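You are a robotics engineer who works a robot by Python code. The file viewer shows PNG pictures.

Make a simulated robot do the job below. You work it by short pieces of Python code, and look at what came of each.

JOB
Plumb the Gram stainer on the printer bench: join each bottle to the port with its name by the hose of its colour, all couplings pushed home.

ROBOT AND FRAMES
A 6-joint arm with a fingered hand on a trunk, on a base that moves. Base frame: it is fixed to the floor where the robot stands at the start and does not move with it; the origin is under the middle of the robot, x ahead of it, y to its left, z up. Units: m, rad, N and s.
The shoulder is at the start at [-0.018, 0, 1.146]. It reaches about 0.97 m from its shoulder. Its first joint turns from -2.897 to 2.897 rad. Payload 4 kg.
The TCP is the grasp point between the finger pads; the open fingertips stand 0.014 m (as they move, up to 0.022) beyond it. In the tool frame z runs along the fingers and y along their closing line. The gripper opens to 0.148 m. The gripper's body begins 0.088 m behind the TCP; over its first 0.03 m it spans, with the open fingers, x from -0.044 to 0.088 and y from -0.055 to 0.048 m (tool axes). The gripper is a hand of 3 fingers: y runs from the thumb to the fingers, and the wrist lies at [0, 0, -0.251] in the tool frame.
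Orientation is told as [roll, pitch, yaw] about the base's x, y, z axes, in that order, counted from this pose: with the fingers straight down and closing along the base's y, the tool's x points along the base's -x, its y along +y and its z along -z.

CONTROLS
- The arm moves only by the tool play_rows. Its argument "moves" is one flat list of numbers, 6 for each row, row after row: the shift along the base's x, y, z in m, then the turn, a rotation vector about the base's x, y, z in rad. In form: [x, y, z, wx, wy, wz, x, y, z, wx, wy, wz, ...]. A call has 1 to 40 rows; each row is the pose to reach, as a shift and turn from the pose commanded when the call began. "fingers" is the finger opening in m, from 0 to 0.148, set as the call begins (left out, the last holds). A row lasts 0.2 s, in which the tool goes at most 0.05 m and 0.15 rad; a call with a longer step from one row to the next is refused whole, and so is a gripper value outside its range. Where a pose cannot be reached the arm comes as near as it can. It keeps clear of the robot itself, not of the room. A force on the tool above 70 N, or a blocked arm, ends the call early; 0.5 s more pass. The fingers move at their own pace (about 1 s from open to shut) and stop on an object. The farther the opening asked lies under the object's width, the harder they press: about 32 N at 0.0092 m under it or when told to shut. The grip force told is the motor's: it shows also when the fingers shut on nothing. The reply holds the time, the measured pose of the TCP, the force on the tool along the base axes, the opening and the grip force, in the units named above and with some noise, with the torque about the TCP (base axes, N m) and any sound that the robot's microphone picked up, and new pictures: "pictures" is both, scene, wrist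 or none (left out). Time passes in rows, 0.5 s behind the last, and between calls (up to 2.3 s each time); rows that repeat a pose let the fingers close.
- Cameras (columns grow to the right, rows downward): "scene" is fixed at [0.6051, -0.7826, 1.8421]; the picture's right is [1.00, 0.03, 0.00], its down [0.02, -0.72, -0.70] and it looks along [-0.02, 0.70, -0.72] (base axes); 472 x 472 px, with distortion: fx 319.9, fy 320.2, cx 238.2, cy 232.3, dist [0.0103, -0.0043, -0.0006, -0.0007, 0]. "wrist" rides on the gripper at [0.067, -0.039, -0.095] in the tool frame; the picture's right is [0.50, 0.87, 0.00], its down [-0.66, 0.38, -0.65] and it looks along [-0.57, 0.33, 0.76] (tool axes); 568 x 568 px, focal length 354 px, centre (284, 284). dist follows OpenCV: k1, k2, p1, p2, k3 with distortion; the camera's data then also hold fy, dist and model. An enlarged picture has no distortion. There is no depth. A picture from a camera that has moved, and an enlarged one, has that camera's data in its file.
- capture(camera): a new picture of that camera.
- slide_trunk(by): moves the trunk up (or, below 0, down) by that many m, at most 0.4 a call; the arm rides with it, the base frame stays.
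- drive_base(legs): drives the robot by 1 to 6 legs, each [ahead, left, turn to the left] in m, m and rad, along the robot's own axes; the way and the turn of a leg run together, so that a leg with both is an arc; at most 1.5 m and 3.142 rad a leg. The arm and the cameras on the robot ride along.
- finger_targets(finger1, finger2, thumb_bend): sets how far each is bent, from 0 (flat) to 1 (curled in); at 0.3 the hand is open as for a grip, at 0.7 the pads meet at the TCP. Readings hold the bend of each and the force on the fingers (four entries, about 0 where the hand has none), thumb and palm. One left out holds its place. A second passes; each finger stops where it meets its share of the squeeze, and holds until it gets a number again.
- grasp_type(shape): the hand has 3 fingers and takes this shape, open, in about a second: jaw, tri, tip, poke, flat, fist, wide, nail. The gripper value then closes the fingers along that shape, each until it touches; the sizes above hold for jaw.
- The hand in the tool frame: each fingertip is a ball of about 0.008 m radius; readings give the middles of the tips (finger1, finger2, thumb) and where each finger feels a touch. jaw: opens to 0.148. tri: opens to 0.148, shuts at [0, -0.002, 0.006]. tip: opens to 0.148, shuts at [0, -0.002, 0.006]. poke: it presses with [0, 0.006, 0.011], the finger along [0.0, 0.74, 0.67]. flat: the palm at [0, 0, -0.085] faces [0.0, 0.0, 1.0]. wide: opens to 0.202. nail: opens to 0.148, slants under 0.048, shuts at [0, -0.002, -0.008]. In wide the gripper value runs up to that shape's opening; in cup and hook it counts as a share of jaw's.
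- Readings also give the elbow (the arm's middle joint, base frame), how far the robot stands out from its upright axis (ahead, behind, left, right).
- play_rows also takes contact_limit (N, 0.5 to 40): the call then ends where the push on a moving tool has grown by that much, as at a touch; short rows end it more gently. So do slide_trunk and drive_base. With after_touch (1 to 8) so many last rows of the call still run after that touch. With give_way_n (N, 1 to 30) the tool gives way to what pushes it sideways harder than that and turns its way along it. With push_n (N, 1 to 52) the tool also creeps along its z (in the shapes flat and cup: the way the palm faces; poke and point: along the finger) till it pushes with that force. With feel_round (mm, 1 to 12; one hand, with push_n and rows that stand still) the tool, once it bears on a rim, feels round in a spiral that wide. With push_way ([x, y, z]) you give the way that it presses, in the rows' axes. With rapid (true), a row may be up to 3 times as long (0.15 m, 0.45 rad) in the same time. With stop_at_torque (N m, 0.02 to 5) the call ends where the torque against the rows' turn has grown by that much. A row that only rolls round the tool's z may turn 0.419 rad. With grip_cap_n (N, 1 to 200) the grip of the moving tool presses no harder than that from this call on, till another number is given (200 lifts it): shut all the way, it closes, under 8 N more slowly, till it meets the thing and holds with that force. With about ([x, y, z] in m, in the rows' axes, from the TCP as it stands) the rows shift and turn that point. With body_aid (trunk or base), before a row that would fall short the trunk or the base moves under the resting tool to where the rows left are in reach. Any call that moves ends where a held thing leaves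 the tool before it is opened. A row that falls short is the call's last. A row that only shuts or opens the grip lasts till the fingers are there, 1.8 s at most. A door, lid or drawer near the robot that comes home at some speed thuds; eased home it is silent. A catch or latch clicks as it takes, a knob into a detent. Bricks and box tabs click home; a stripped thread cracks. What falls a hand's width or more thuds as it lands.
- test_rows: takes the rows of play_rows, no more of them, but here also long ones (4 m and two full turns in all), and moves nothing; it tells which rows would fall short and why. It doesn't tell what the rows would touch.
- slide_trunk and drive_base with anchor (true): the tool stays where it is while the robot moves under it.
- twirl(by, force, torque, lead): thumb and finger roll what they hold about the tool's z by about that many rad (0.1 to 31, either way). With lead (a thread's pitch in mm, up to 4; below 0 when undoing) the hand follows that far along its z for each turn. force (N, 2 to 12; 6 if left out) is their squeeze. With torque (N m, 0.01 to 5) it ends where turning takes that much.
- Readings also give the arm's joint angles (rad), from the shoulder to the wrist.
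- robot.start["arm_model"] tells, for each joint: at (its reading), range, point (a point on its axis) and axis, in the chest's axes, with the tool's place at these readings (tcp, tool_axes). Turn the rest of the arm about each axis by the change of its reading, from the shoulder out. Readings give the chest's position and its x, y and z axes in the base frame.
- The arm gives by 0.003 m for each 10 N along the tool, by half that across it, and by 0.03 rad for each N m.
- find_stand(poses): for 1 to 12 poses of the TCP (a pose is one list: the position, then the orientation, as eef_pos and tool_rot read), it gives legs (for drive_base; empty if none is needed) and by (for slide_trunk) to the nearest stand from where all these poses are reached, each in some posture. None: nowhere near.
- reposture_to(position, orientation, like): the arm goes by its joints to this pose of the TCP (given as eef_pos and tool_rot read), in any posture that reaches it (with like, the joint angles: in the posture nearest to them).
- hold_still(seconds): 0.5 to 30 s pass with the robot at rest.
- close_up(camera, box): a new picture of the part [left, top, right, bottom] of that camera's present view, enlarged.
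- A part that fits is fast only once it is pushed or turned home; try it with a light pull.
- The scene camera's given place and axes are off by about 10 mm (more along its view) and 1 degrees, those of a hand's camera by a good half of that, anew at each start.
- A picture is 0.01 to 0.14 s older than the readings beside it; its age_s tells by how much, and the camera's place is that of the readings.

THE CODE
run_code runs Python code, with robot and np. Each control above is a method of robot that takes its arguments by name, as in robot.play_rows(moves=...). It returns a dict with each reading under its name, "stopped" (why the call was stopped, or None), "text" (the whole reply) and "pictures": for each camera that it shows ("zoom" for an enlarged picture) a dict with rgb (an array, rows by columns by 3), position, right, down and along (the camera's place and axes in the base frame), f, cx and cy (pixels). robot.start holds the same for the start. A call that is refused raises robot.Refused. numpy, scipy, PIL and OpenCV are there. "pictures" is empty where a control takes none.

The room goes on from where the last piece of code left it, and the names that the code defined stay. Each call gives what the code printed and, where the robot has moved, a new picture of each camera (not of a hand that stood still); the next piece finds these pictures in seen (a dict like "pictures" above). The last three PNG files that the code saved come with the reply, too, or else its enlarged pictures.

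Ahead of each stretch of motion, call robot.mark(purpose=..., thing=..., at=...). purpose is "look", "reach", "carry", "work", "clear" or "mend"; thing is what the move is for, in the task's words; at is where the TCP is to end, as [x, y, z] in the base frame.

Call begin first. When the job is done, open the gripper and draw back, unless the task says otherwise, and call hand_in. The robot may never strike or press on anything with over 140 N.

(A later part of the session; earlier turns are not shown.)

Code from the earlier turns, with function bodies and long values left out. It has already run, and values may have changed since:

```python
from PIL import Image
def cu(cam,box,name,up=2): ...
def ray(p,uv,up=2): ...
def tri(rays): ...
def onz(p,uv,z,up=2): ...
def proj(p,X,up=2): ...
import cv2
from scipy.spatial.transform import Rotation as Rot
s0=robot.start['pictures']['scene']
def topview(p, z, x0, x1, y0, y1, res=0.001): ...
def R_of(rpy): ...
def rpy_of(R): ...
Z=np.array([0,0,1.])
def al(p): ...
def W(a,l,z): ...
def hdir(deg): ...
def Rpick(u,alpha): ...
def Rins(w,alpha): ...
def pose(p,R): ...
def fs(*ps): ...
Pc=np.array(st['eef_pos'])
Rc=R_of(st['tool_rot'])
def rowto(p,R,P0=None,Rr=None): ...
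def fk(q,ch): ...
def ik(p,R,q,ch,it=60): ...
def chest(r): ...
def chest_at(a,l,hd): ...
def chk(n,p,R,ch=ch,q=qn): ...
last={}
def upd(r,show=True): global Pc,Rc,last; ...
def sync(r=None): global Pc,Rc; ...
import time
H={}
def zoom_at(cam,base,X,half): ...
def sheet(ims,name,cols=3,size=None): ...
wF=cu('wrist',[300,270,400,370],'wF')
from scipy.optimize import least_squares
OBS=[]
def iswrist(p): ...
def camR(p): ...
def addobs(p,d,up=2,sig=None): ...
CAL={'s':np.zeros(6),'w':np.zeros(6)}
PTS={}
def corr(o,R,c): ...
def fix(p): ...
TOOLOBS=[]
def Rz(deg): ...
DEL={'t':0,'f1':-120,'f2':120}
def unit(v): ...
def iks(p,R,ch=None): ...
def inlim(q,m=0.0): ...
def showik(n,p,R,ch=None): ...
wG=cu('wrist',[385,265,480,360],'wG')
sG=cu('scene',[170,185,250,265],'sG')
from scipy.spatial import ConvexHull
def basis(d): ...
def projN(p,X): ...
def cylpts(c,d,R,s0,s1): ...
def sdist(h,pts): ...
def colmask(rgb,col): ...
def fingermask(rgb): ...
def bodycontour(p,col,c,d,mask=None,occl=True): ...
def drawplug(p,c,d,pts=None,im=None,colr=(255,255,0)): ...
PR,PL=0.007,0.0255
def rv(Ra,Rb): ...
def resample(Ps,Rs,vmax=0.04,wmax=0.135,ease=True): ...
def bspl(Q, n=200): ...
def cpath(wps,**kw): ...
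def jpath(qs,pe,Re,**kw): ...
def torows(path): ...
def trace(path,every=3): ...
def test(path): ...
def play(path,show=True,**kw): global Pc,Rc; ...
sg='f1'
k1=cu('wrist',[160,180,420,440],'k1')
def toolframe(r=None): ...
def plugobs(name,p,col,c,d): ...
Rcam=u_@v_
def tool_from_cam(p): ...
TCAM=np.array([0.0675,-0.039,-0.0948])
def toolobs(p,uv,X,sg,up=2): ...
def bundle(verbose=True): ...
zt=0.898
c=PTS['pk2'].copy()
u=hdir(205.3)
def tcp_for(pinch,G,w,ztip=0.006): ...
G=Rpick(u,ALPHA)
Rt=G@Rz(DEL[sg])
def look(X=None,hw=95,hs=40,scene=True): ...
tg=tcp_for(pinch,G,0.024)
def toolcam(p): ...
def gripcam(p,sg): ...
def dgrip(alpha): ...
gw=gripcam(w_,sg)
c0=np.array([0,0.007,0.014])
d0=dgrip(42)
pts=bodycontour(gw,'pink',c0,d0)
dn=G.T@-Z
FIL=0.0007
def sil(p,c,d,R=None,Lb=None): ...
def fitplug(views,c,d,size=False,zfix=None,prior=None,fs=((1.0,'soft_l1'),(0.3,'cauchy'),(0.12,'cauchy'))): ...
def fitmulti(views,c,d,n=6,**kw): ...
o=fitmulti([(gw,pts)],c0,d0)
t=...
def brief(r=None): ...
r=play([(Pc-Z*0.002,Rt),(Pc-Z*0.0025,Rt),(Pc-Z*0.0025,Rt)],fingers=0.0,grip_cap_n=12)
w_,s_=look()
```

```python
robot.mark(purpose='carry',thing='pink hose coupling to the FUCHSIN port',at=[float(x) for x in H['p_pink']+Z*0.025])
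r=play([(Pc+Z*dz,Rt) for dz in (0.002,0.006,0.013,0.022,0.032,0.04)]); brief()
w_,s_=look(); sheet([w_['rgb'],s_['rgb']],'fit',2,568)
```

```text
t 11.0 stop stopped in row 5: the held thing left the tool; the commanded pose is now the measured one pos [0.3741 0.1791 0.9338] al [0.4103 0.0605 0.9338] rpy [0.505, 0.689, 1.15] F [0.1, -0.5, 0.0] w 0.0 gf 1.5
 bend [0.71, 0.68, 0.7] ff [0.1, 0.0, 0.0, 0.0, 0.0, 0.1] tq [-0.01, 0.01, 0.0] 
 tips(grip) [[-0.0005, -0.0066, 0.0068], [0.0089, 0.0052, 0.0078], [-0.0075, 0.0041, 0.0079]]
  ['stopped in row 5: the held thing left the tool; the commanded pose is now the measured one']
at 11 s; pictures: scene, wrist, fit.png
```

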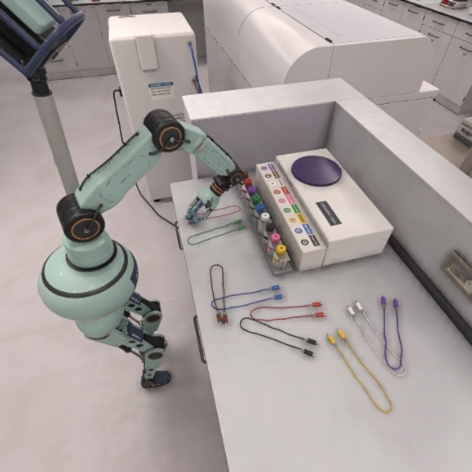

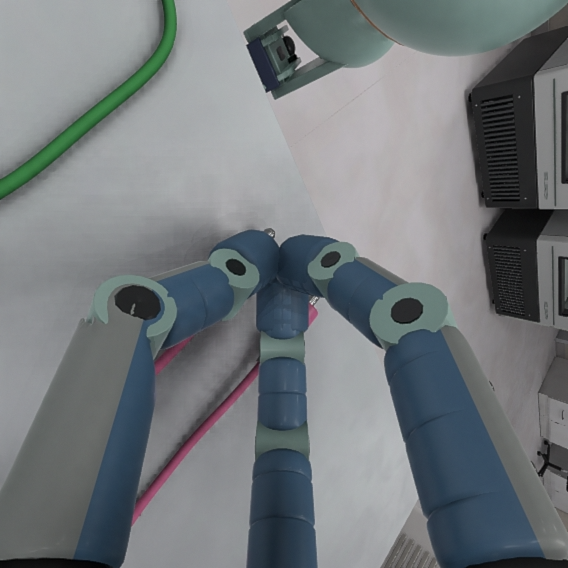

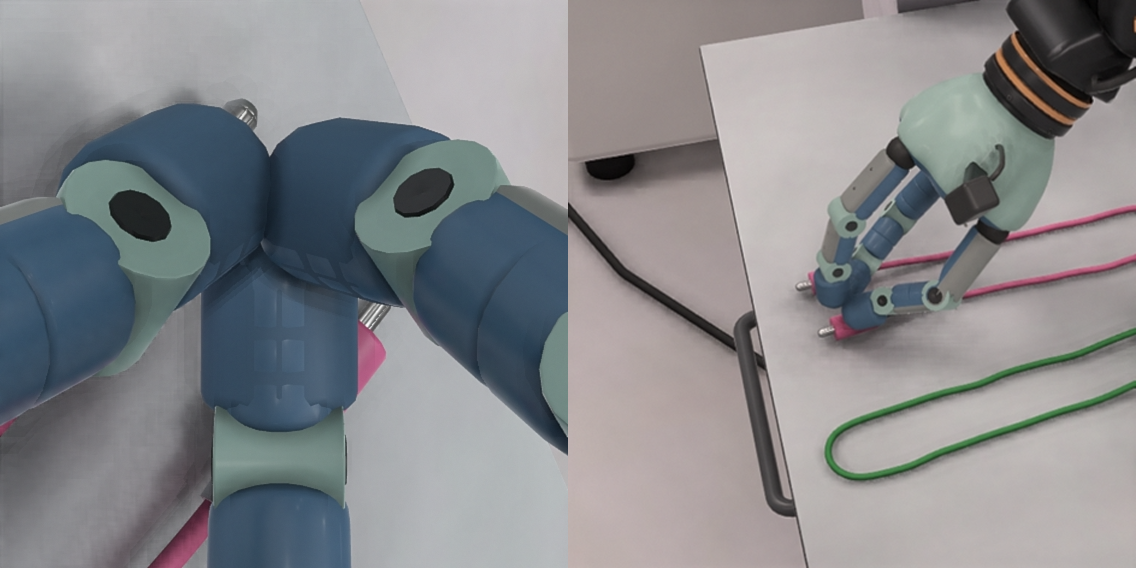

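```python
robot.mark(purpose='mend',thing='pink hose coupling',at=[float(x) for x in tg])
pinch=c-u*(PL/2-0.0055); pinch[2]=zt+0.008
tg=tcp_for(pinch,G,0.024); tg[2]=0.9205
pth=[(np.r_[tg[:2],Pc[2]-0.001],Rt)]+[(tg+Z*dz,Rt) for dz in (0.009,0.005,0.002,0,-0.0015,-0.003)]
r=play(pth,fingers=0.024,contact_limit=6,grip_cap_n=20); brief()
w_,s_=look(); wT,sT=w_,s_
print(tool_from_cam(w_)[0])
sheet([w_['rgb'],s_['rgb']],'fit',2,568)
```

```text
t 13.2 stop stopped in row 7: the force on the tool changed by as much as was asked; the commanded pose now lies on the row's line, as far along as the tool got pos [0.3735 0.1771 0.9205] al [0.4092 0.0587 0.9205] rpy [0.497, 0.701, 1.146] F [-0.2, 0.6, 3.5] w 0.0232 gf 0.0
 bend [0.64, 0.64, 0.64] ff [0.0, 0.0, 0.1, 0.1, 3.3, 0.0] tq [-0.06, -0.02, -0.01] 
 tips(grip) [[0.0008, -0.0198, 0.0066], [0.0175, 0.0091, 0.0058], [-0.0156, 0.0086, 0.0061]]
 touch(grip) [None, None, [-0.0151, 0.0146, 0.0146]]
  ["stopped in row 7: the force on the tool changed by as much as was asked; the commanded pose now lies on the row's line, as far along as the tool got"]
[0.3733 0.1766 0.9192]
at 13 s; pictures: scene, wrist, fit.png
```

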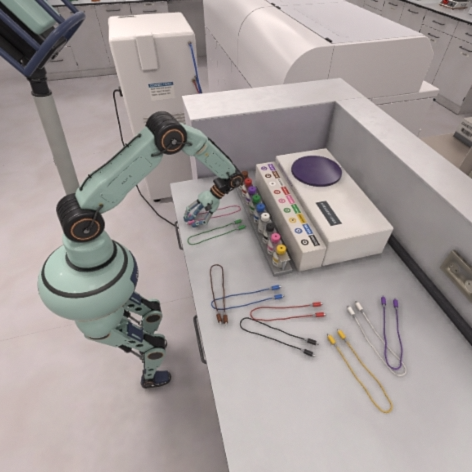

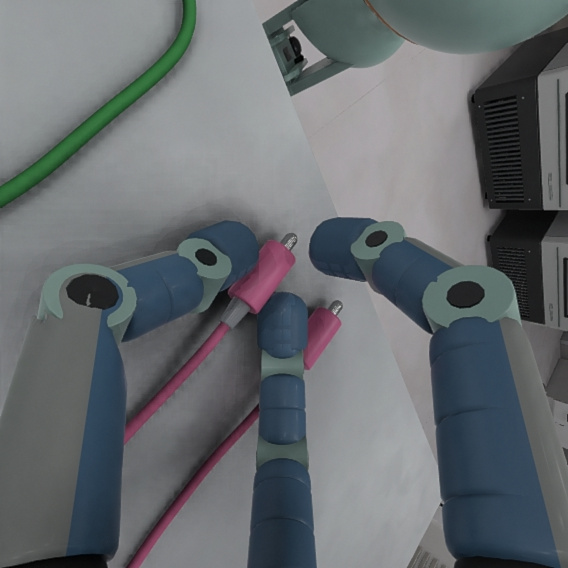

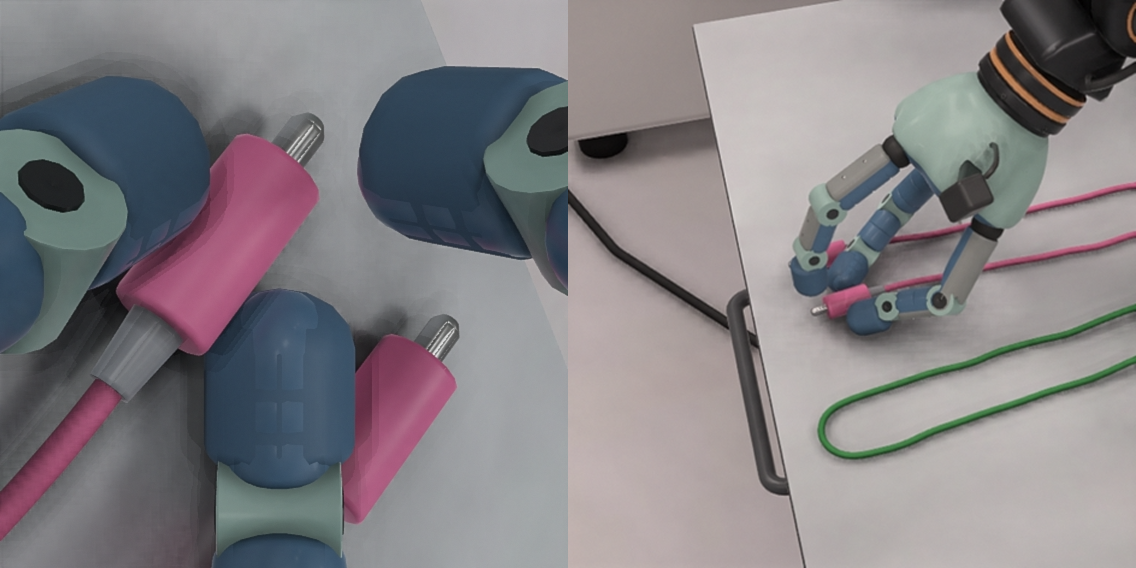

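```python
r=upd(robot.finger_targets(finger2=0.72,thumb_bend=0.72)); brief()
w_,s_=look(); sheet([w_['rgb'],s_['rgb']],'fit',2,568)
```

```text
t 14.2 stop None pos [0.374  0.1788 0.921 ] al [0.4101 0.0602 0.921 ] rpy [0.497, 0.701, 1.146] F [0.3, 0.3, 1.5] w 0.0144 gf 5.3
 bend [0.64, 0.66, 0.69] ff [0.0, 4.9, 0.1, 0.0, 6.5, 0.0] tq [0.0, -0.02, 0.0] 
 tips(grip) [[0.0008, -0.0198, 0.0066], [0.0121, 0.0063, 0.0078], [-0.0117, 0.0071, 0.0078]]
 touch(grip) [None, [0.0059, 0.0065, 0.0093], [-0.0075, 0.0086, 0.0117]]
  ['mean force: [0.45, 0.29, 1.9]']
at 14 s; pictures: scene, wrist, fit.png
```

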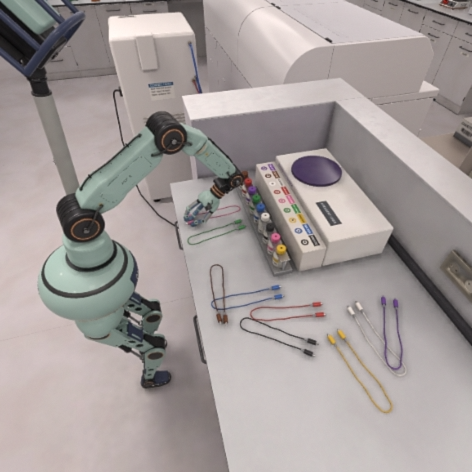

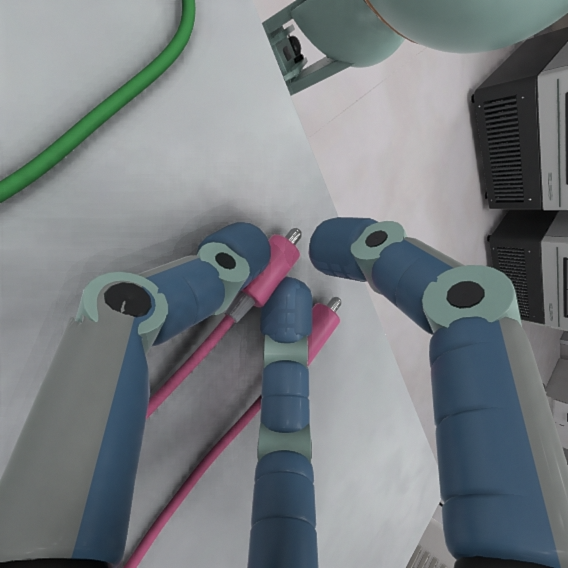

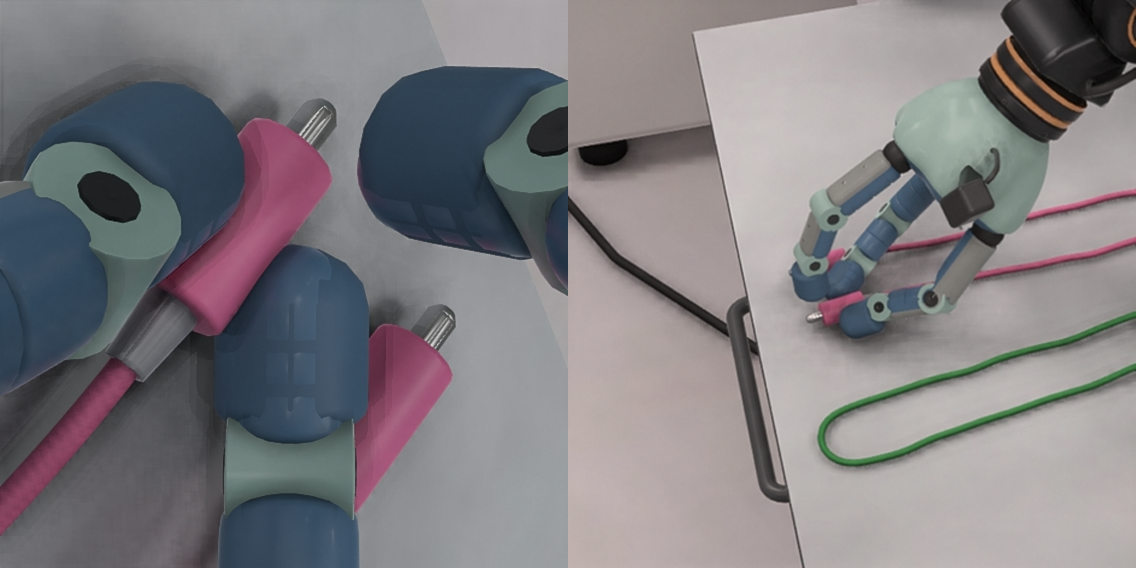

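```python
robot.mark(purpose='carry',thing='pink hose coupling to the FUCHSIN port',at=[float(x) for x in H['p_pink']+Z*0.025])
r=play([(Pc+Z*dz,Rt) for dz in (0.003,0.008,0.016,0.026,0.038,0.048)]); brief()
w_,s_=look(); sheet([w_['rgb'],s_['rgb']],'fit',2,568)
```

```text
t 15.8 stop None pos [0.3731 0.1776 0.967 ] al [0.4089 0.0593 0.967 ] rpy [0.515, 0.699, 1.158] F [-0.3, -0.3, 0.1] w 0.0145 gf 5.1
 bend [0.64, 0.66, 0.69] ff [0.1, 4.7, 0.0, 0.1, 4.6, 0.0] tq [0.01, -0.01, 0.03] 
 tips(grip) [[0.0008, -0.0198, 0.0066], [0.0121, 0.0063, 0.0078], [-0.0117, 0.0071, 0.0078]]
 touch(grip) [None, [0.0056, 0.0075, 0.0089], [-0.0068, 0.0088, 0.0104]]
at 16 s; pictures: scene, wrist, fit.png
```

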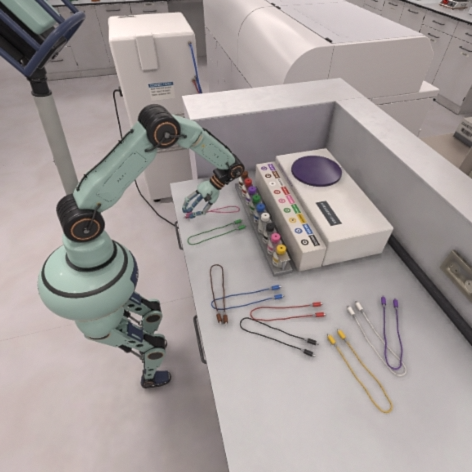

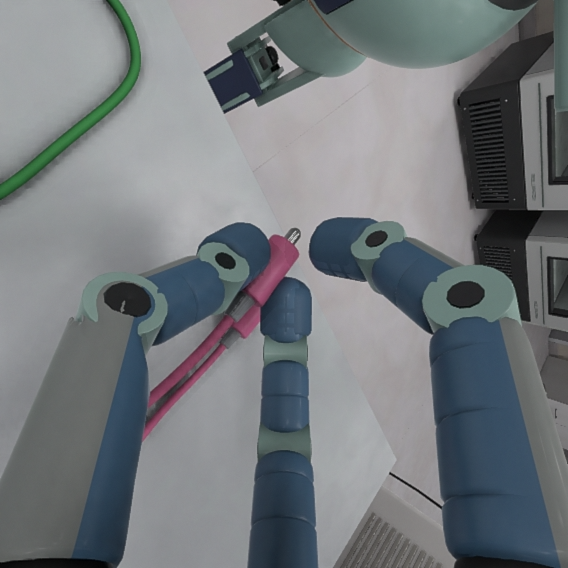

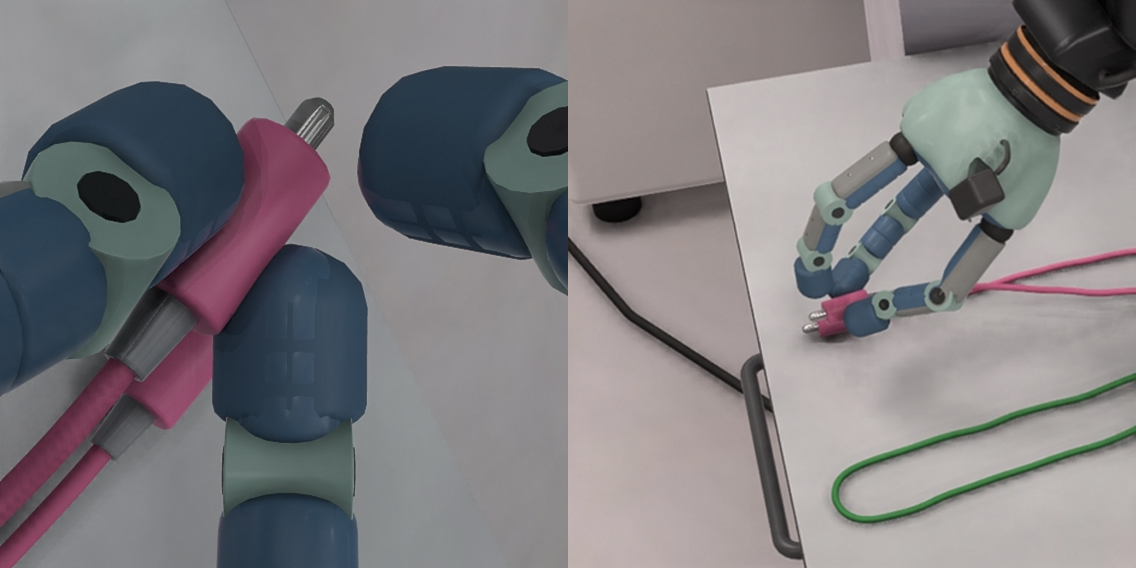

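```python
def alpha_of(d): return np.degrees(np.arctan2(-d[1],d[2]))
def inhand(w,col,c0,d0,n=4,size=False,xs=300):
    gw=gripcam(w,sg); pts=bodycontour(gw,col,c0,d0)
    o=fitmulti([(gw,pts)],c0,d0,n=n,size=size,prior=lambda C,D:np.array([(C[0]-D[0]*0.003)*xs,D[0]*3]))
    print('c',o[0],'d',o[1],'alpha %.1f'%alpha_of(o[1]),'size',round(o[2],5),round(o[3],5),'inl',round(o[4],2))
    return o,drawplug(gw,o[0],o[1],pts)
o1,im1=inhand(w_,'pink',np.array([0,0.007,0.012]),dgrip(42),size=True)
r=upd(robot.finger_targets(finger1=0.705)); brief()
w2_,s2_=look()
sheet([im1,w2_['rgb'],s2_['rgb']],'fit',3,568)
```

```text
c [ 0.      0.0081 -0.1726] d [ 0.     -0.6821  0.7313] alpha 43.0 size 0.007 0.03054 inl 1.0
t 16.8 stop None pos [0.3733 0.1776 0.9667] al [0.4091 0.0593 0.9667] rpy [0.515, 0.699, 1.158] F [-0.3, -0.3, 0.6] w 0.0048 gf 5.2
 bend [0.7, 0.66, 0.69] ff [0.0, 4.7, 0.1, 0.0, 4.5, 0.0] tq [0.01, 0.03, -0.02] 
 tips(grip) [[-0.0001, -0.0077, 0.0053], [0.0121, 0.0063, 0.0078], [-0.0117, 0.0071, 0.0078]]
 touch(grip) [None, [0.0061, 0.0072, 0.0094], [-0.0063, 0.0083, 0.0094]]
  ['mean force: [0.16, -0.15, -0.17]']
at 17 s; pictures: scene, wrist, fit.png
```

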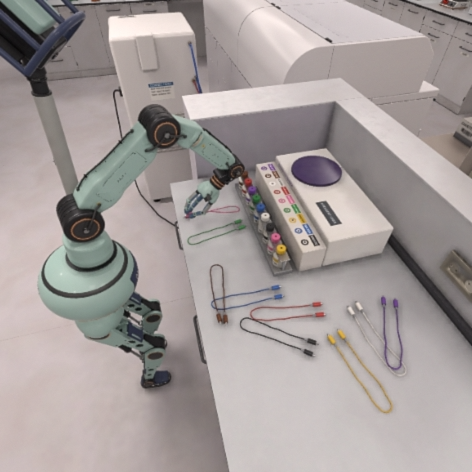

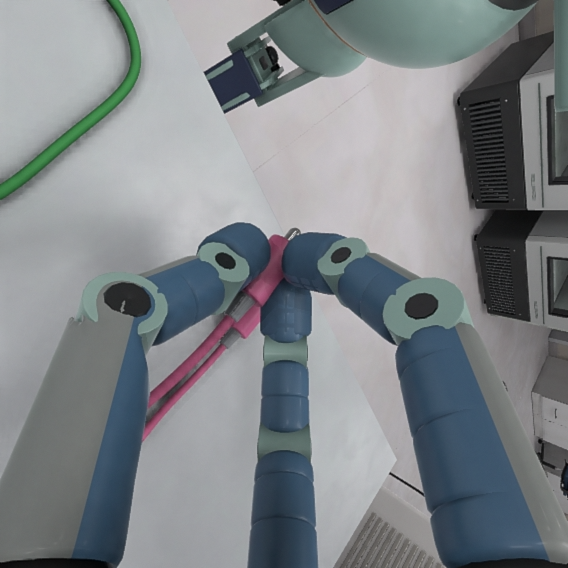

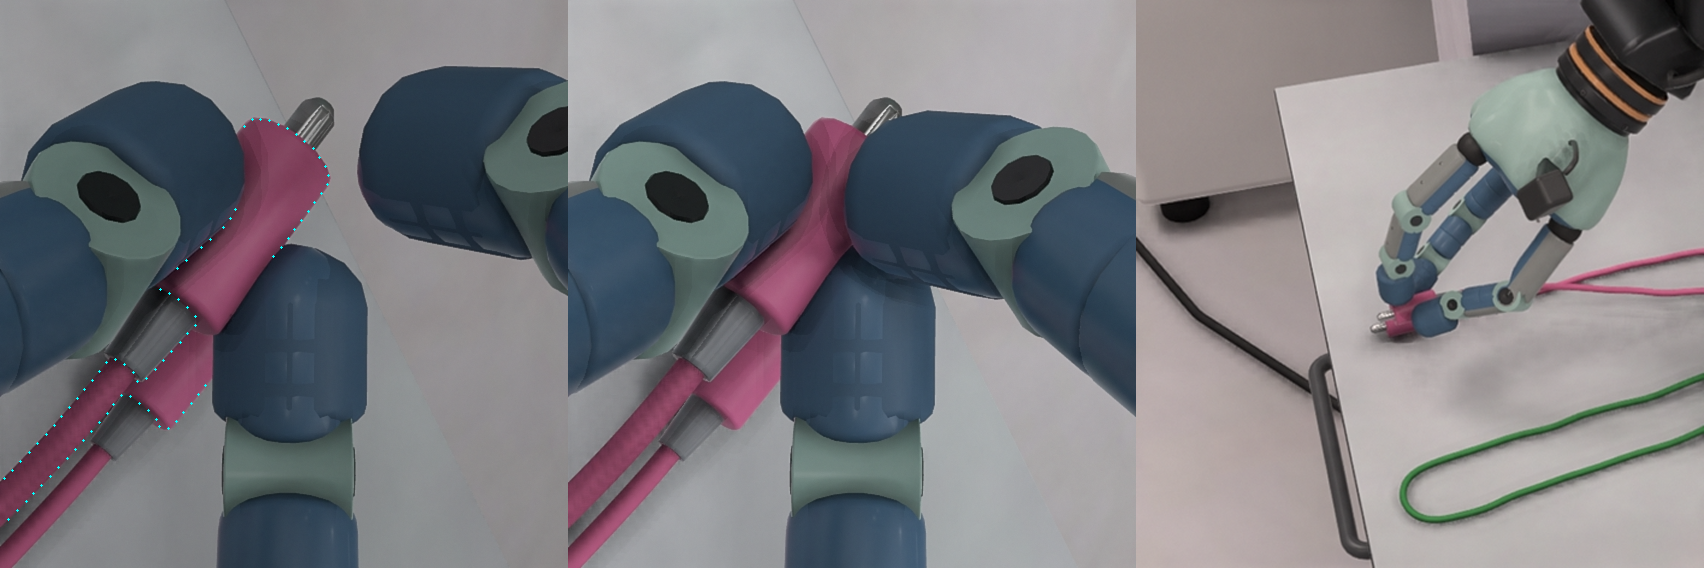

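```python
def onx(gw,uv,x=0):
    o,d=ray(gw,uv,1); return o+d*(x-o[0])/d[0]
gw=gripcam(w_,sg)
for x in (-0.001,0,0.001):
    a,b=onx(gw,(317,114),x),onx(gw,(124,367),x); d=unit(a-b); print(a,b,np.linalg.norm(a-b),alpha_of(d))
for uw,us,uw2,us2 in (((574,450),(194,456),(385,633),(311,427)),((774,524),(168,385),(580,700),(283,358))):
    a=tri([ray(fix(wG),uw),ray(fix(sG),us)])[0];b=tri([ray(fix(wG),uw2),ray(fix(sG),us2)])[0];print(a,b,np.linalg.norm(a-b),np.linalg.norm(a-PTS['pk2']),np.linalg.norm(a-PTS['pk1']))
Image.fromarray(w_['rgb']).resize((1136,1136),Image.BICUBIC).save('big.png')
```

```text
[-0.001  -0.0064  0.027 ] [-0.001   0.0212 -0.0075] 0.044182867326749295 38.60572949585952
[ 0.     -0.0059  0.0288] [ 0.      0.0221 -0.0062] 0.04480035042550863 38.605729495859514
[ 0.001  -0.0054  0.0305] [ 0.001   0.0229 -0.005 ] 0.04541783352426802 38.60572949585951
[0.3511 0.1715 0.9025] [0.3911 0.1852 0.9048] 0.04229101476534201 0.019073196029728165 0.0399037254724126
[0.3364 0.2079 0.9019] [0.3764 0.2212 0.9041] 0.042217677089061045 0.04619451437761852 0.019153688312648083
at 17 s; pictures: big.png
```

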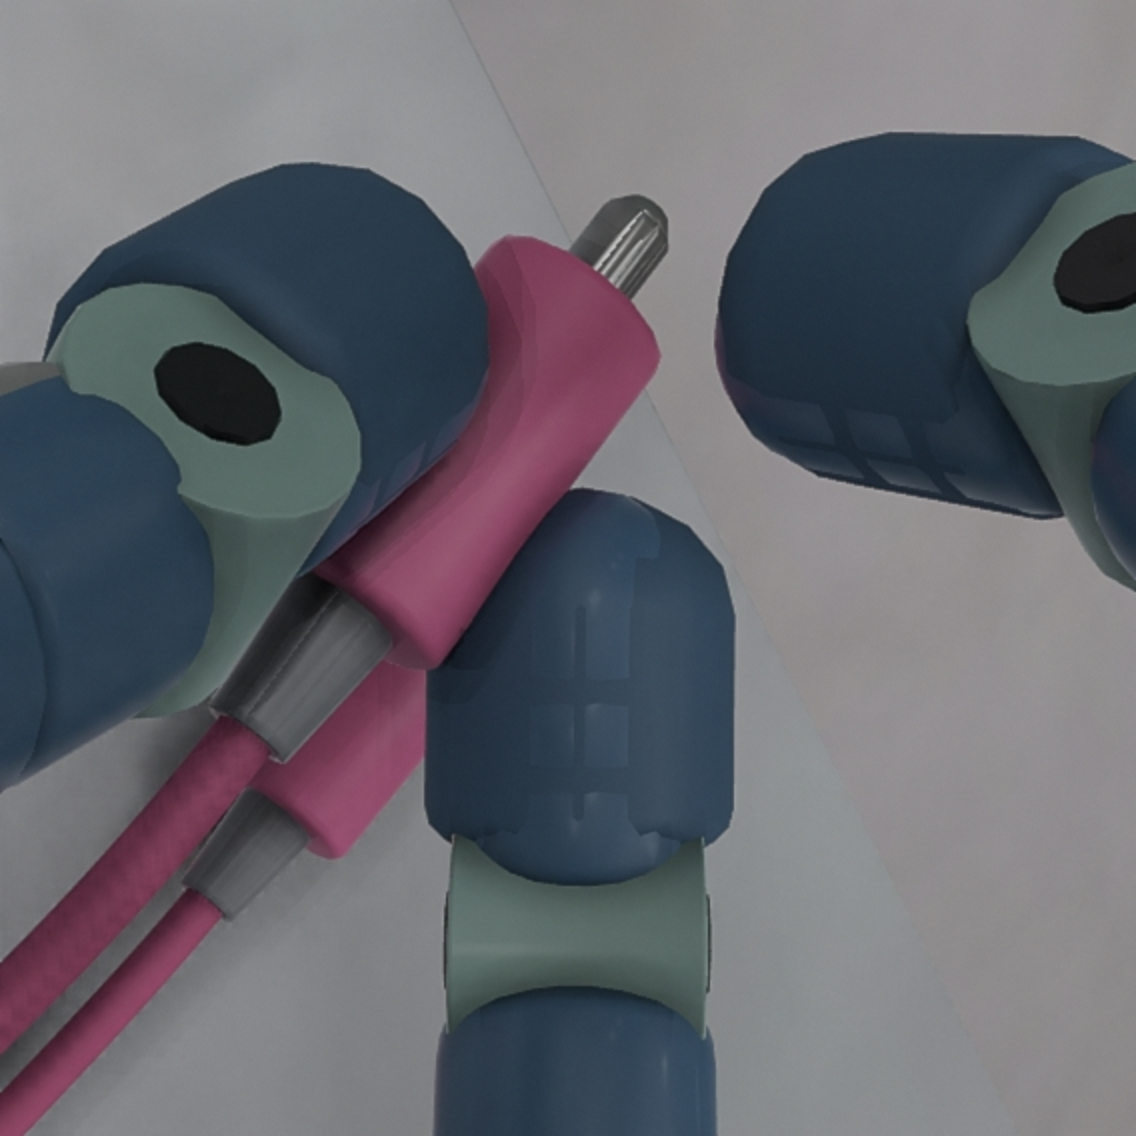

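```python
r=upd(robot.finger_targets(finger1=0.715,finger2=0.79,thumb_bend=0.79)); brief()
w3_,s3_=look()
sheet([w3_['rgb'],s3_['rgb']],'fit',2,568)
```

```text
t 17.8 stop None pos [0.3733 0.1776 0.9668] al [0.4091 0.0593 0.9668] rpy [0.515, 0.699, 1.158] F [-0.5, 0.4, 0.3] w 0.0 gf 0.0
 bend [0.69, 0.7, 0.73] ff [0.1, 0.1, 0.1, 0.0, 0.1, 0.1] tq [-0.01, -0.01, 0.02] 
 tips(grip) [[0.0022, -0.0102, 0.0064], [0.0094, 0.0014, 0.0058], [-0.002, 0.0013, 0.0013]]
  ['mean force: [-0.05, 0.23, 0.0]']
at 18 s; pictures: scene, wrist, fit.png
```

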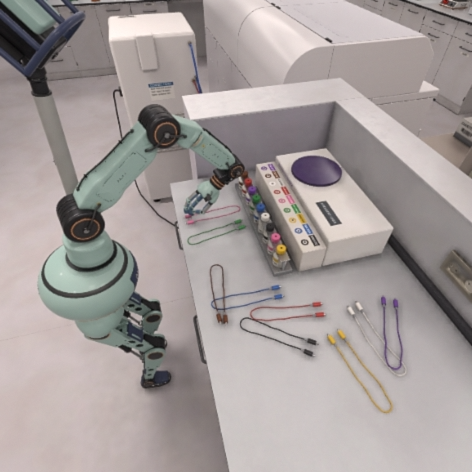

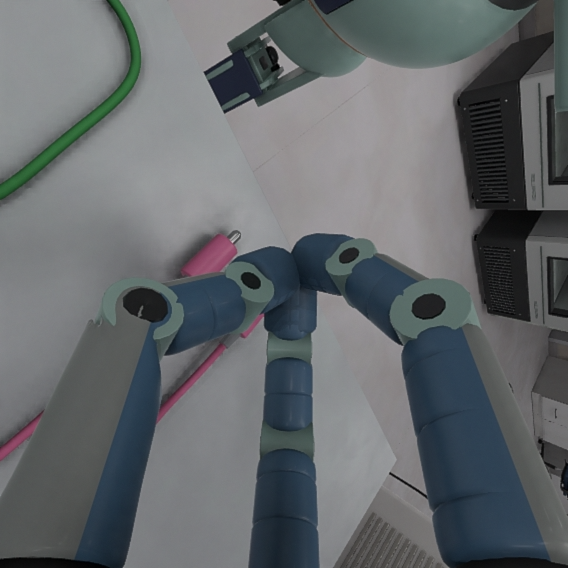

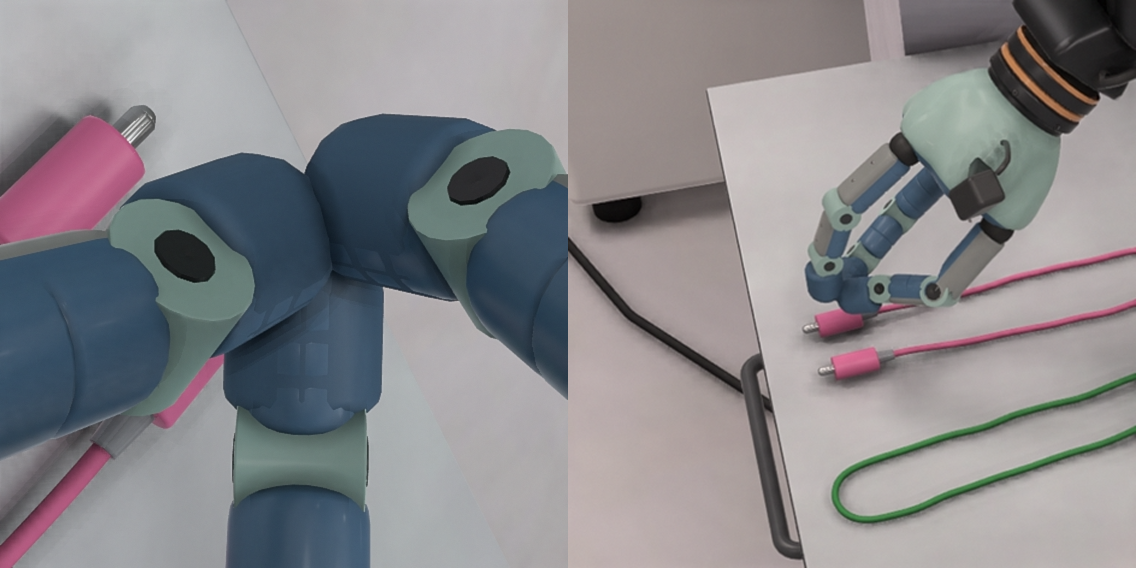

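```python
ZPRI={'pk2':(0.9064,0.001)}
def bundle(verbose=True):
    names=sorted({o['n'] for o in OBS}); views=sorted({o['view'] for o in OBS if o['w']})
    for n in names:
        if n not in PTS:
            PTS[n]=H[n].copy() if n in H else tri([(o['o'],o['R']@np.r_[o['xy'],1]/np.linalg.norm(np.r_[o['xy'],1])) for o in OBS if o['n']==n])[0]
    ni=np.array([names.index(o['n']) for o in OBS]); w=np.array([o['w'] for o in OBS]); vi=np.array([views.index(o['view']) if o['w'] else len(views) for o in OBS])
    O=np.array([o['o'] for o in OBS]);RR=np.array([o['R'] for o in OBS]);XY=np.array([o['xy'] for o in OBS]);SG=np.array([o['sig'] for o in OBS])
    grp=[[i for i,n in enumerate(names) if n[:2]==pre] for pre in ('b_','p_')]
    def res(x,raw=False):
        cs,cw=x[:6],x[6:12];P=x[12:12+3*len(names)].reshape(-1,3);V=x[12+3*len(names):].reshape(-1,6)
        C=np.where(w[:,None],cw,cs)+np.vstack([V,np.zeros(6)])[vi]
        X=np.einsum('nji,nj->ni',RR,P[ni]-O)-C[:,:3]
        X=Rot.from_rotvec(C[:,3:]).inv().apply(X)
        e=(X[:,:2]/X[:,2:]-XY)
        if raw: return e
        out=[(e/SG[:,None]).ravel(),cs/np.array([.01,.01,.015,.017,.017,.017]),cw/np.array([.005,.005,.008,.01,.01,.01]),(V/np.array([.0007]*3+[.0015]*3)).ravel()]
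        for Xc,xy,sg_ in TOOLOBS:
            Y=Rot.from_rotvec(cw[3:]).inv().apply(Xc-cw[:3]); out.append((Y[:2]/Y[2]-xy)/sg_)
        for g in grp:
            zz=P[g,2]; out.append((zz-zz.mean())/0.0002)
        for n,(z_,s__) in ZPRI.items(): out.append([(P[names.index(n),2]-z_)/s__])
        return np.concatenate(out)
    x0=np.r_[CAL['s'],CAL['w'],np.concatenate([PTS[n] for n in names]),np.zeros(6*len(views))]
    s=least_squares(res,x0,x_scale=0.001,loss='soft_l1',f_scale=2)
    CAL['s'],CAL['w']=s.x[:6],s.x[6:12]
    for i,n in enumerate(names): PTS[n]=s.x[12+3*i:15+3*i]
    for n in H: H[n]=PTS.get(n,H[n])
    CAL['V']=dict(zip(views,s.x[12+3*len(names):].reshape(-1,6)))
    if verbose:
        cov=np.linalg.inv(s.jac.T@s.jac);sd=np.sqrt(np.diag(cov))
        print('scene',CAL['s'],sd[:6]);print('wrist',CAL['w'],sd[6:12]);e=res(s.x,True);print('rms',np.sqrt((e**2).mean()),'max',np.abs(e).max(),OBS[int(np.abs(e).max(1).argmax())]['n'])
        for i,n in enumerate(names):
            if verbose>1 or n in('b_blue','p_pink'): print(n,PTS[n],al(PTS[n]),sd[12+3*i:15+3*i])
    return s
# pin of the dropped plug, seen by both cameras, and pins seen at the two touch-downs
addobs(w3_,{'pin3':(138,123)},up=1,sig=0.002); addobs(s3_,{'pin3':((824-568)*472/568,371*472/568)},up=1,sig=0.0008)
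addobs(wT,{'pin2':(307,130),'pin1':(443,330)},up=1,sig=0.002); addobs(sT,{'pin2':((816-568)*472/568,312*472/568)},up=1,sig=0.0008)
addobs(s3_,{'pin1':((808-568)*472/568,329*472/568)},up=1,sig=0.0008)
s=bundle(1); print({k:PTS[k] for k in ('pin1','pin2','pin3','pk1','pk2')})
ZC=0.9064
def locate(col,guess,udeg,show=True,extra=(),hs=40):
    g=np.array([guess[0],guess[1],ZC]); p=zoom_at('scene',fix(s0),g,hs); f=fix(p)
    pts=bodycontour(f,col,g,hdir(udeg))
    g=onz(f,pts.mean(0),ZC,1)
    V=[(f,pts)]+[(fix(e),bodycontour(fix(e),col,g,hdir(udeg))) for e in extra]
    o=fitplug(V,g,unit(hdir(udeg)+0.05*Z),prior=lambda C,D:np.array([(C[2]-ZC)*1000,(D[2]-0.05)*20]))
    print(col,'c',o[0],'al',al(o[0]),'dir %.1f'%np.degrees(np.arctan2(o[1][1],o[1][0])),'inl %.2f'%o[4])
    if show: sheet([drawplug(p,o[0],o[1],pts) for p,pts in V],'fit',2,568)
    return o[0],unit([o[1][0],o[1][1],0])
c,u=locate('pink',PTS['pin3'][:2]+[0.018,0.005],197)
```

```text
scene [-0.0046 -0.0019  0.0127 -0.0025 -0.0006  0.003 ] [0.0049 0.0036 0.005  0.0029 0.0038 0.0045]
wrist [ 0.0002 -0.0041 -0.0044 -0.0081  0.0027 -0.0021] [0.0005 0.0006 0.0016 0.0032 0.0023 0.0035]
rms 0.00013190579518103552 max 0.0005411419777218499 p_green
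b_blue [0.6554 0.181  1.0014] [ 0.6796 -0.0209  1.0014] [0.0017 0.0021 0.0018]
p_pink [0.7383 0.1995 1.0141] [ 0.7643 -0.0278  1.0141] [0.002  0.0024 0.002 ]
{'pin1': array([0.3357, 0.2062, 0.9065]), 'pin2': array([0.3546, 0.1665, 0.9064]), 'pin3': array([0.3505, 0.1708, 0.9063]), 'pk1': array([0.3555, 0.2108, 0.9061]), 'pk2': array([0.3699, 0.1755, 0.9063])}
pink c [0.3684 0.1774 0.9064] al [0.4044 0.0605 0.9064] dir -154.8 inl 0.22
at 18 s; pictures: fit.png
```

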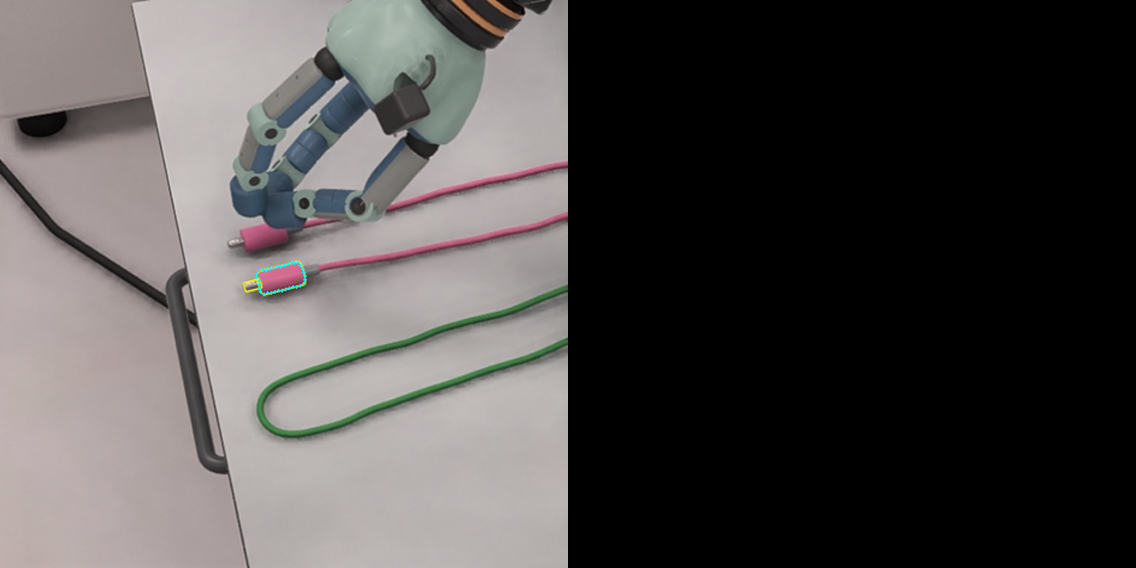

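```python
for p,a,b in ((wG,(574,450),(385,633)),(wG,(774,524),(580,700)),(k1,(426,464),(208,712)),(sG,(194,456),(311,427)),(wF,(257,1011),(361,874))):
    A_,B_=onz(fix(p),a,ZC),onz(fix(p),b,ZC); print(A_,B_,round(np.linalg.norm(A_-B_),4),np.degrees(np.arctan2(*(A_-B_)[[1,0]])))
def locate(col,guess,udeg,show=True,extra=(),hs=40,name='fit'):
    g=np.array([guess[0],guess[1],ZC]); p=zoom_at('scene',fix(s0),g,hs); f=fix(p)
    pts=bodycontour(f,col,g,hdir(udeg))
    g=onz(f,pts.mean(0),ZC,1)
    V=[(f,pts)]+[(fix(e),bodycontour(fix(e),col,g,hdir(udeg))) for e in extra]
    o=fitplug(V,g,hdir(udeg),prior=lambda C,D:np.array([(C[2]-ZC)*1000,D[2]*50]),fs=((1.0,'soft_l1'),(0.4,'cauchy')))
    print(col,'c',o[0],'al',al(o[0]),'dir %.1f'%np.degrees(np.arctan2(o[1][1],o[1][0])),'inl %.2f'%o[4])
    if show:
        ims=[]
        for p,pts in V:
            uv=projN(p,o[0]); pix=p['f']/((o[0]-p['position'])@p['along']); k=400/(0.09*pix)
            q=dict(p); M=np.array([[k,0,200-k*(uv[0]-0.5)-0.5],[0,k,200-k*(uv[1]-0.5)-0.5]])
            q.update(rgb=cv2.warpAffine(p['rgb'],M,(400,400),flags=cv2.INTER_CUBIC),f=p['f']*k,cx=200+k*(p['cx']-uv[0]),cy=200+k*(p['cy']-uv[1]))
            ims.append(drawplug(q,o[0],o[1]))
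        sheet(ims,name,len(ims))
    return o[0],unit([o[1][0],o[1][1],0])
c,u=locate('pink',c,200)
```

```text
[0.3509 0.1674 0.9064] [0.3913 0.1839 0.9064] 0.0436 -157.77151653795576
[0.3362 0.2025 0.9064] [0.3764 0.2188 0.9064] 0.0434 -158.05369196890118
[0.3369 0.2035 0.9064] [0.3775 0.22   0.9064] 0.0438 -157.92579219700872
[0.3523 0.1686 0.9064] [0.3916 0.1844 0.9064] 0.0424 -157.99826180829433
[0.5978 0.1613 0.9064] [0.5594 0.1429 0.9064] 0.0426 25.64361002301167
pink c [0.3685 0.1774 0.9064] al [0.4045 0.0605 0.9064] dir -157.0 inl 0.17
at 18 s; pictures: fit.png
```

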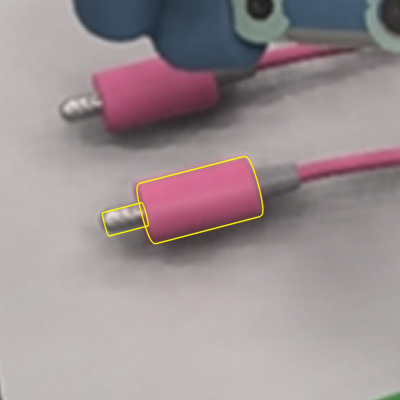

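```python
PL=0.026; PIN=0.0105
def pickpose(c,u,alpha=42,back=0.0035,w=0.024,roll=4):
    G=Rpick(u,alpha)
    if sg=='f1': G=Rot.from_rotvec(u*np.radians(roll)*np.sign(np.cross(u,G[:,0])@-Z)).as_matrix()@G
    pinch=c-u*(PL/2-back); pinch=np.array([pinch[0],pinch[1],0.9092])
    return tcp_for(pinch,G,w),G@Rz(DEL[sg])
def pinch(pair=0.72,single=0.675):
    k={'f1':dict(finger1=single,finger2=pair,thumb_bend=pair),'t':dict(finger1=pair,finger2=pair,thumb_bend=single),'f2':dict(finger1=pair,finger2=single,thumb_bend=pair)}[sg]
    r=upd(robot.finger_targets(**k)); brief(); return r
u=hdir(202.5)
tg,Rt=pickpose(c,u); print(tg,al(tg))
for t in ([0.0173,0.01,0.006],[-0.0173,0.01,0.006],[0,-0.02,0.006]): print(tg+Rt@np.array(t))
robot.mark(purpose='mend',thing='pink hose coupling',at=[float(x) for x in tg])
r=play(cpath([(tg+Z*0.013,Rt)],vmax=0.015),fingers=0.024)
r=play([(tg+Z*dz,Rt) for dz in (0.008,0.004,0.002,0,-0.0015,-0.003)],contact_limit=5); brief()
w_,s_=look(); wT=w_
r=pinch()
w2_,s2_=look()
sheet([w_['rgb'],w2_['rgb']],'fit',2,568)
```

```text
[0.3749 0.1809 0.9206] [0.4116 0.0619 0.9206]
[0.3581 0.1748 0.9314]
[0.3706 0.197  0.908 ]
[0.3839 0.165  0.9104]
t 19.1 stop None pos [0.3747 0.1795 0.9309] al [0.411  0.0607 0.9309] rpy [0.443, 0.743, 1.065] F [0.3, 0.3, 0.1] w 0.0233 gf 0.0
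t 20.8 stop stopped in row 6: the force on the tool changed by as much as was asked; the commanded pose now lies on the row's line, as far along as the tool got pos [0.3747 0.18   0.9199] al [0.4112 0.0611 0.9199] rpy [0.447, 0.743, 1.067] F [-1.6, -0.9, 2.3] w 0.0232 gf 0.2
 bend [0.64, 0.64, 0.63] ff [0.0, 2.0, 0.0, 0.0, 0.1, 0.0] tq [0.0, 0.01, 0.01] 
 tips(grip) [[-0.0001, -0.0196, 0.0066], [0.0173, 0.0093, 0.0054], [-0.017, 0.0099, 0.006]]
 touch(grip) [None, [0.0195, 0.0154, 0.0109], None]
  ["stopped in row 6: the force on the tool changed by as much as was asked; the commanded pose now lies on the row's line, as far along as the tool got"]
t 22.0 stop None pos [0.3753 0.1795 0.9208] al [0.4116 0.0605 0.9208] rpy [0.446, 0.744, 1.066] F [0.6, -1.6, 3.2] w 0.0 gf 12.2
 bend [0.67, 0.61, 0.73] ff [0.0, 13.2, 0.0, 0.0, 10.1, 0.0] tq [-0.01, 0.05, 0.04] 
 tips(grip) [[0.0005, -0.0148, 0.0056], [0.0217, 0.006, 0.0098], [-0.0004, 0.0007, 0.0021]]
 touch(grip) [None, [0.0174, 0.0063, 0.0109], [0.0034, 0.003, 0.008]]
  ['mean force: [0.03, -0.48, 2.08]']
at 22 s; pictures: scene, wrist, fit.png
```

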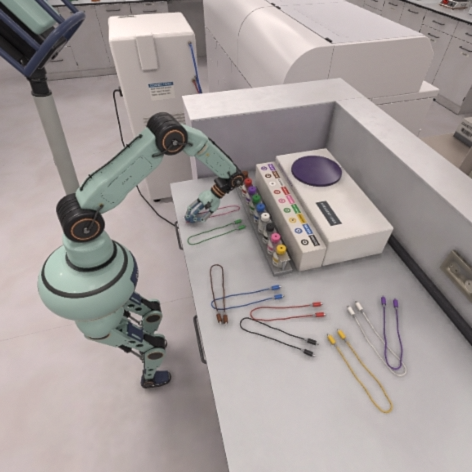

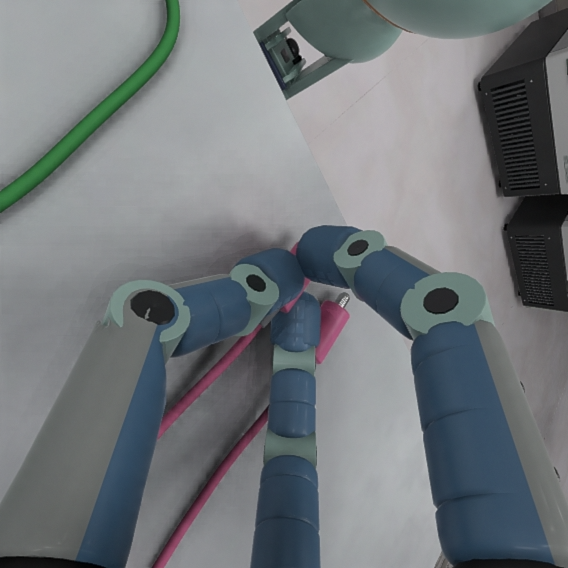

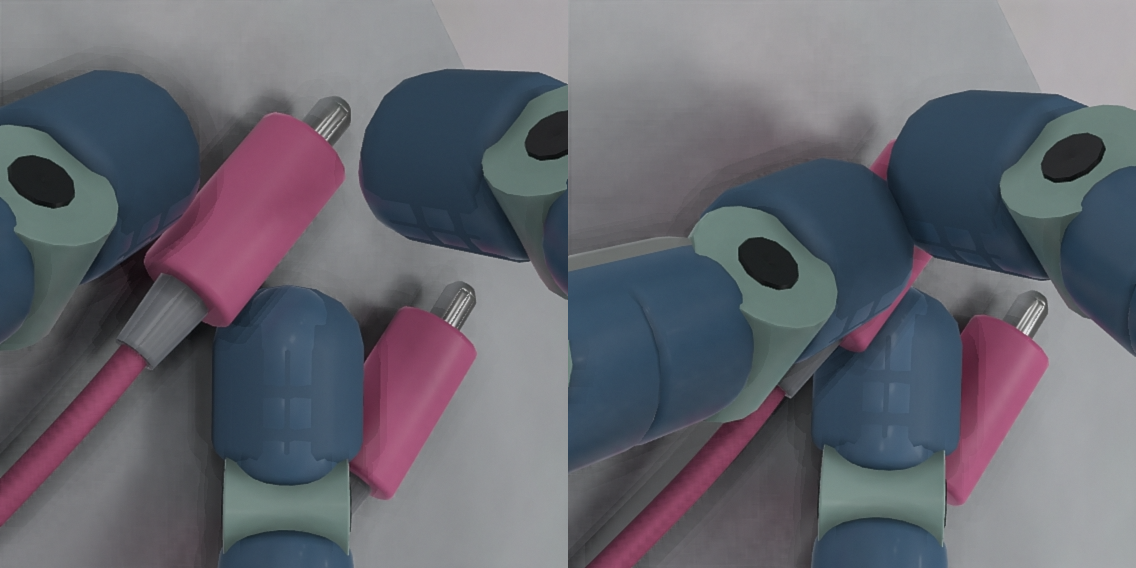

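```python
robot.mark(purpose='carry',thing='pink hose coupling to the FUCHSIN port',at=[float(x) for x in H['p_pink']+Z*0.025])
r=play([(Pc+Z*dz,Rt) for dz in (0.003,0.008,0.015,0.022,0.027)]); brief()
w_,s_=look(); sheet([w_['rgb'],s_['rgb']],'fit',2,568)
```

```text
t 23.5 stop stopped in row 5: the held thing left the tool; the commanded pose is now the measured one pos [0.3745 0.1797 0.9424] al [0.4109 0.0609 0.9424] rpy [0.43, 0.747, 1.056] F [0.3, 0.1, -1.2] w 0.0024 gf 0.1
 bend [0.67, 0.67, 0.71] ff [0.0, 0.1, 0.1, 0.0, 0.0, 0.0] tq [0.01, 0.0, 0.0] 
 tips(grip) [[0.0003, -0.0144, 0.0066], [0.0113, 0.0065, 0.0071], [-0.0043, 0.0023, 0.0046]]
  ['stopped in row 5: the held thing left the tool; the commanded pose is now the measured one']
at 24 s; pictures: scene, wrist, fit.png
```

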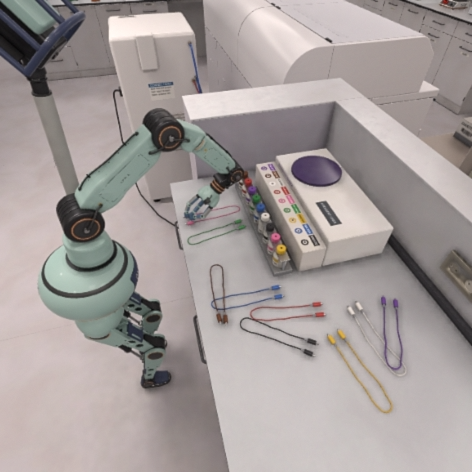

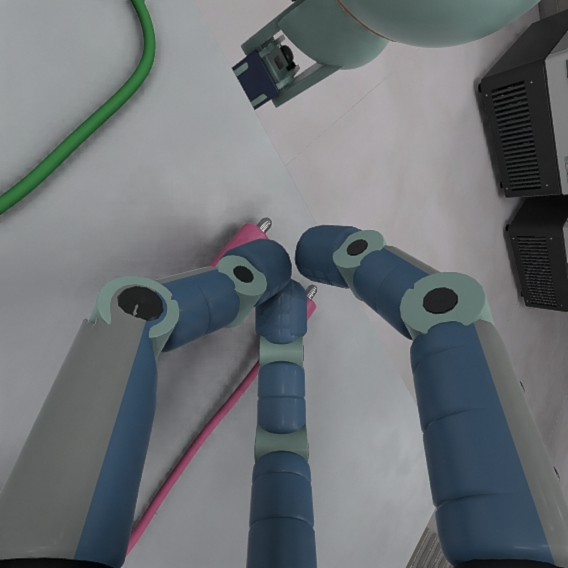

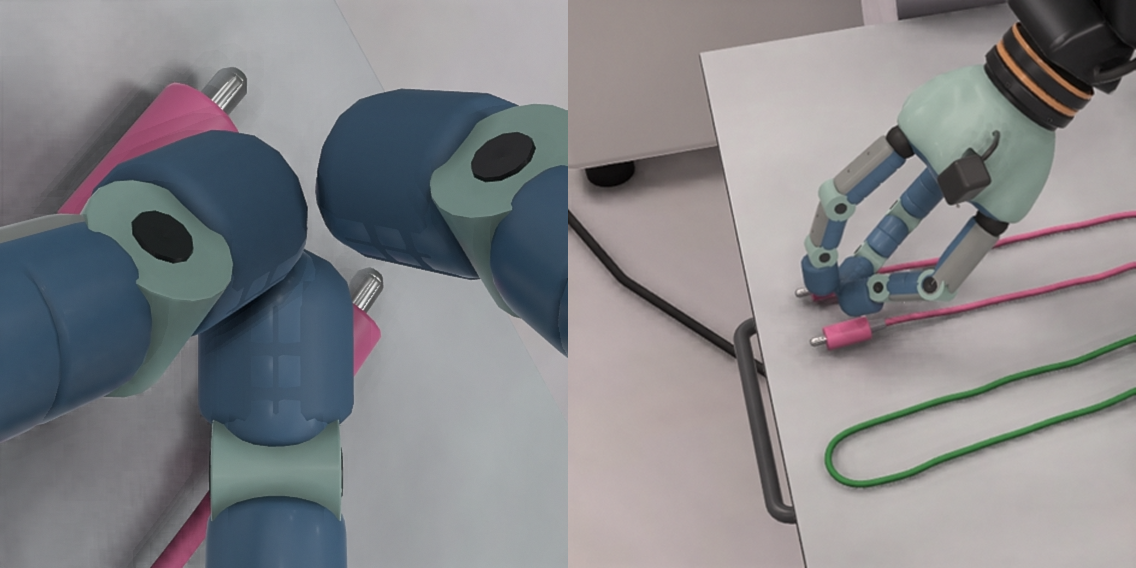

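```python
c,u=locate('pink',c,200)
sg='t'
tg,Rt=pickpose(c,u,back=0.0045); print(tg,al(tg))
Rm=Rot.from_rotvec(rv(Rt,Rc)/2).as_matrix()@Rc
path=cpath([((Pc+tg)/2+Z*0.03,Rm),(tg+Z*0.016,Rt)],vmax=0.02); trace(path,5)
```

```text
pink c [0.3682 0.1728 0.9064] al [0.4029 0.0562 0.9064] dir -156.5 inl 0.20
[0.374  0.1753 0.9206] [0.4091 0.0569 0.9206]
0 [0.411 0.061 0.944] wr [0.6  0.09 1.11] [-0.31  0.78  1.58  0.09  1.52 -1.81] 
5 [0.41 0.06 0.95] wr [0.6  0.09 1.12] [-0.3   0.76  1.58  0.09  1.53 -1.17] 
10 [0.41  0.058 0.948] wr [0.6  0.08 1.11] [-0.3   0.76  1.59  0.1   1.52 -0.53] 
15 [0.409 0.057 0.938] wr [0.59 0.08 1.11] [-0.29  0.78  1.6   0.11  1.49  0.09] 
16 [0.409 0.057 0.937] wr [0.59 0.08 1.1 ] [-0.29  0.78  1.6   0.11  1.49  0.13]
at 24 s; pictures: fit.png
```

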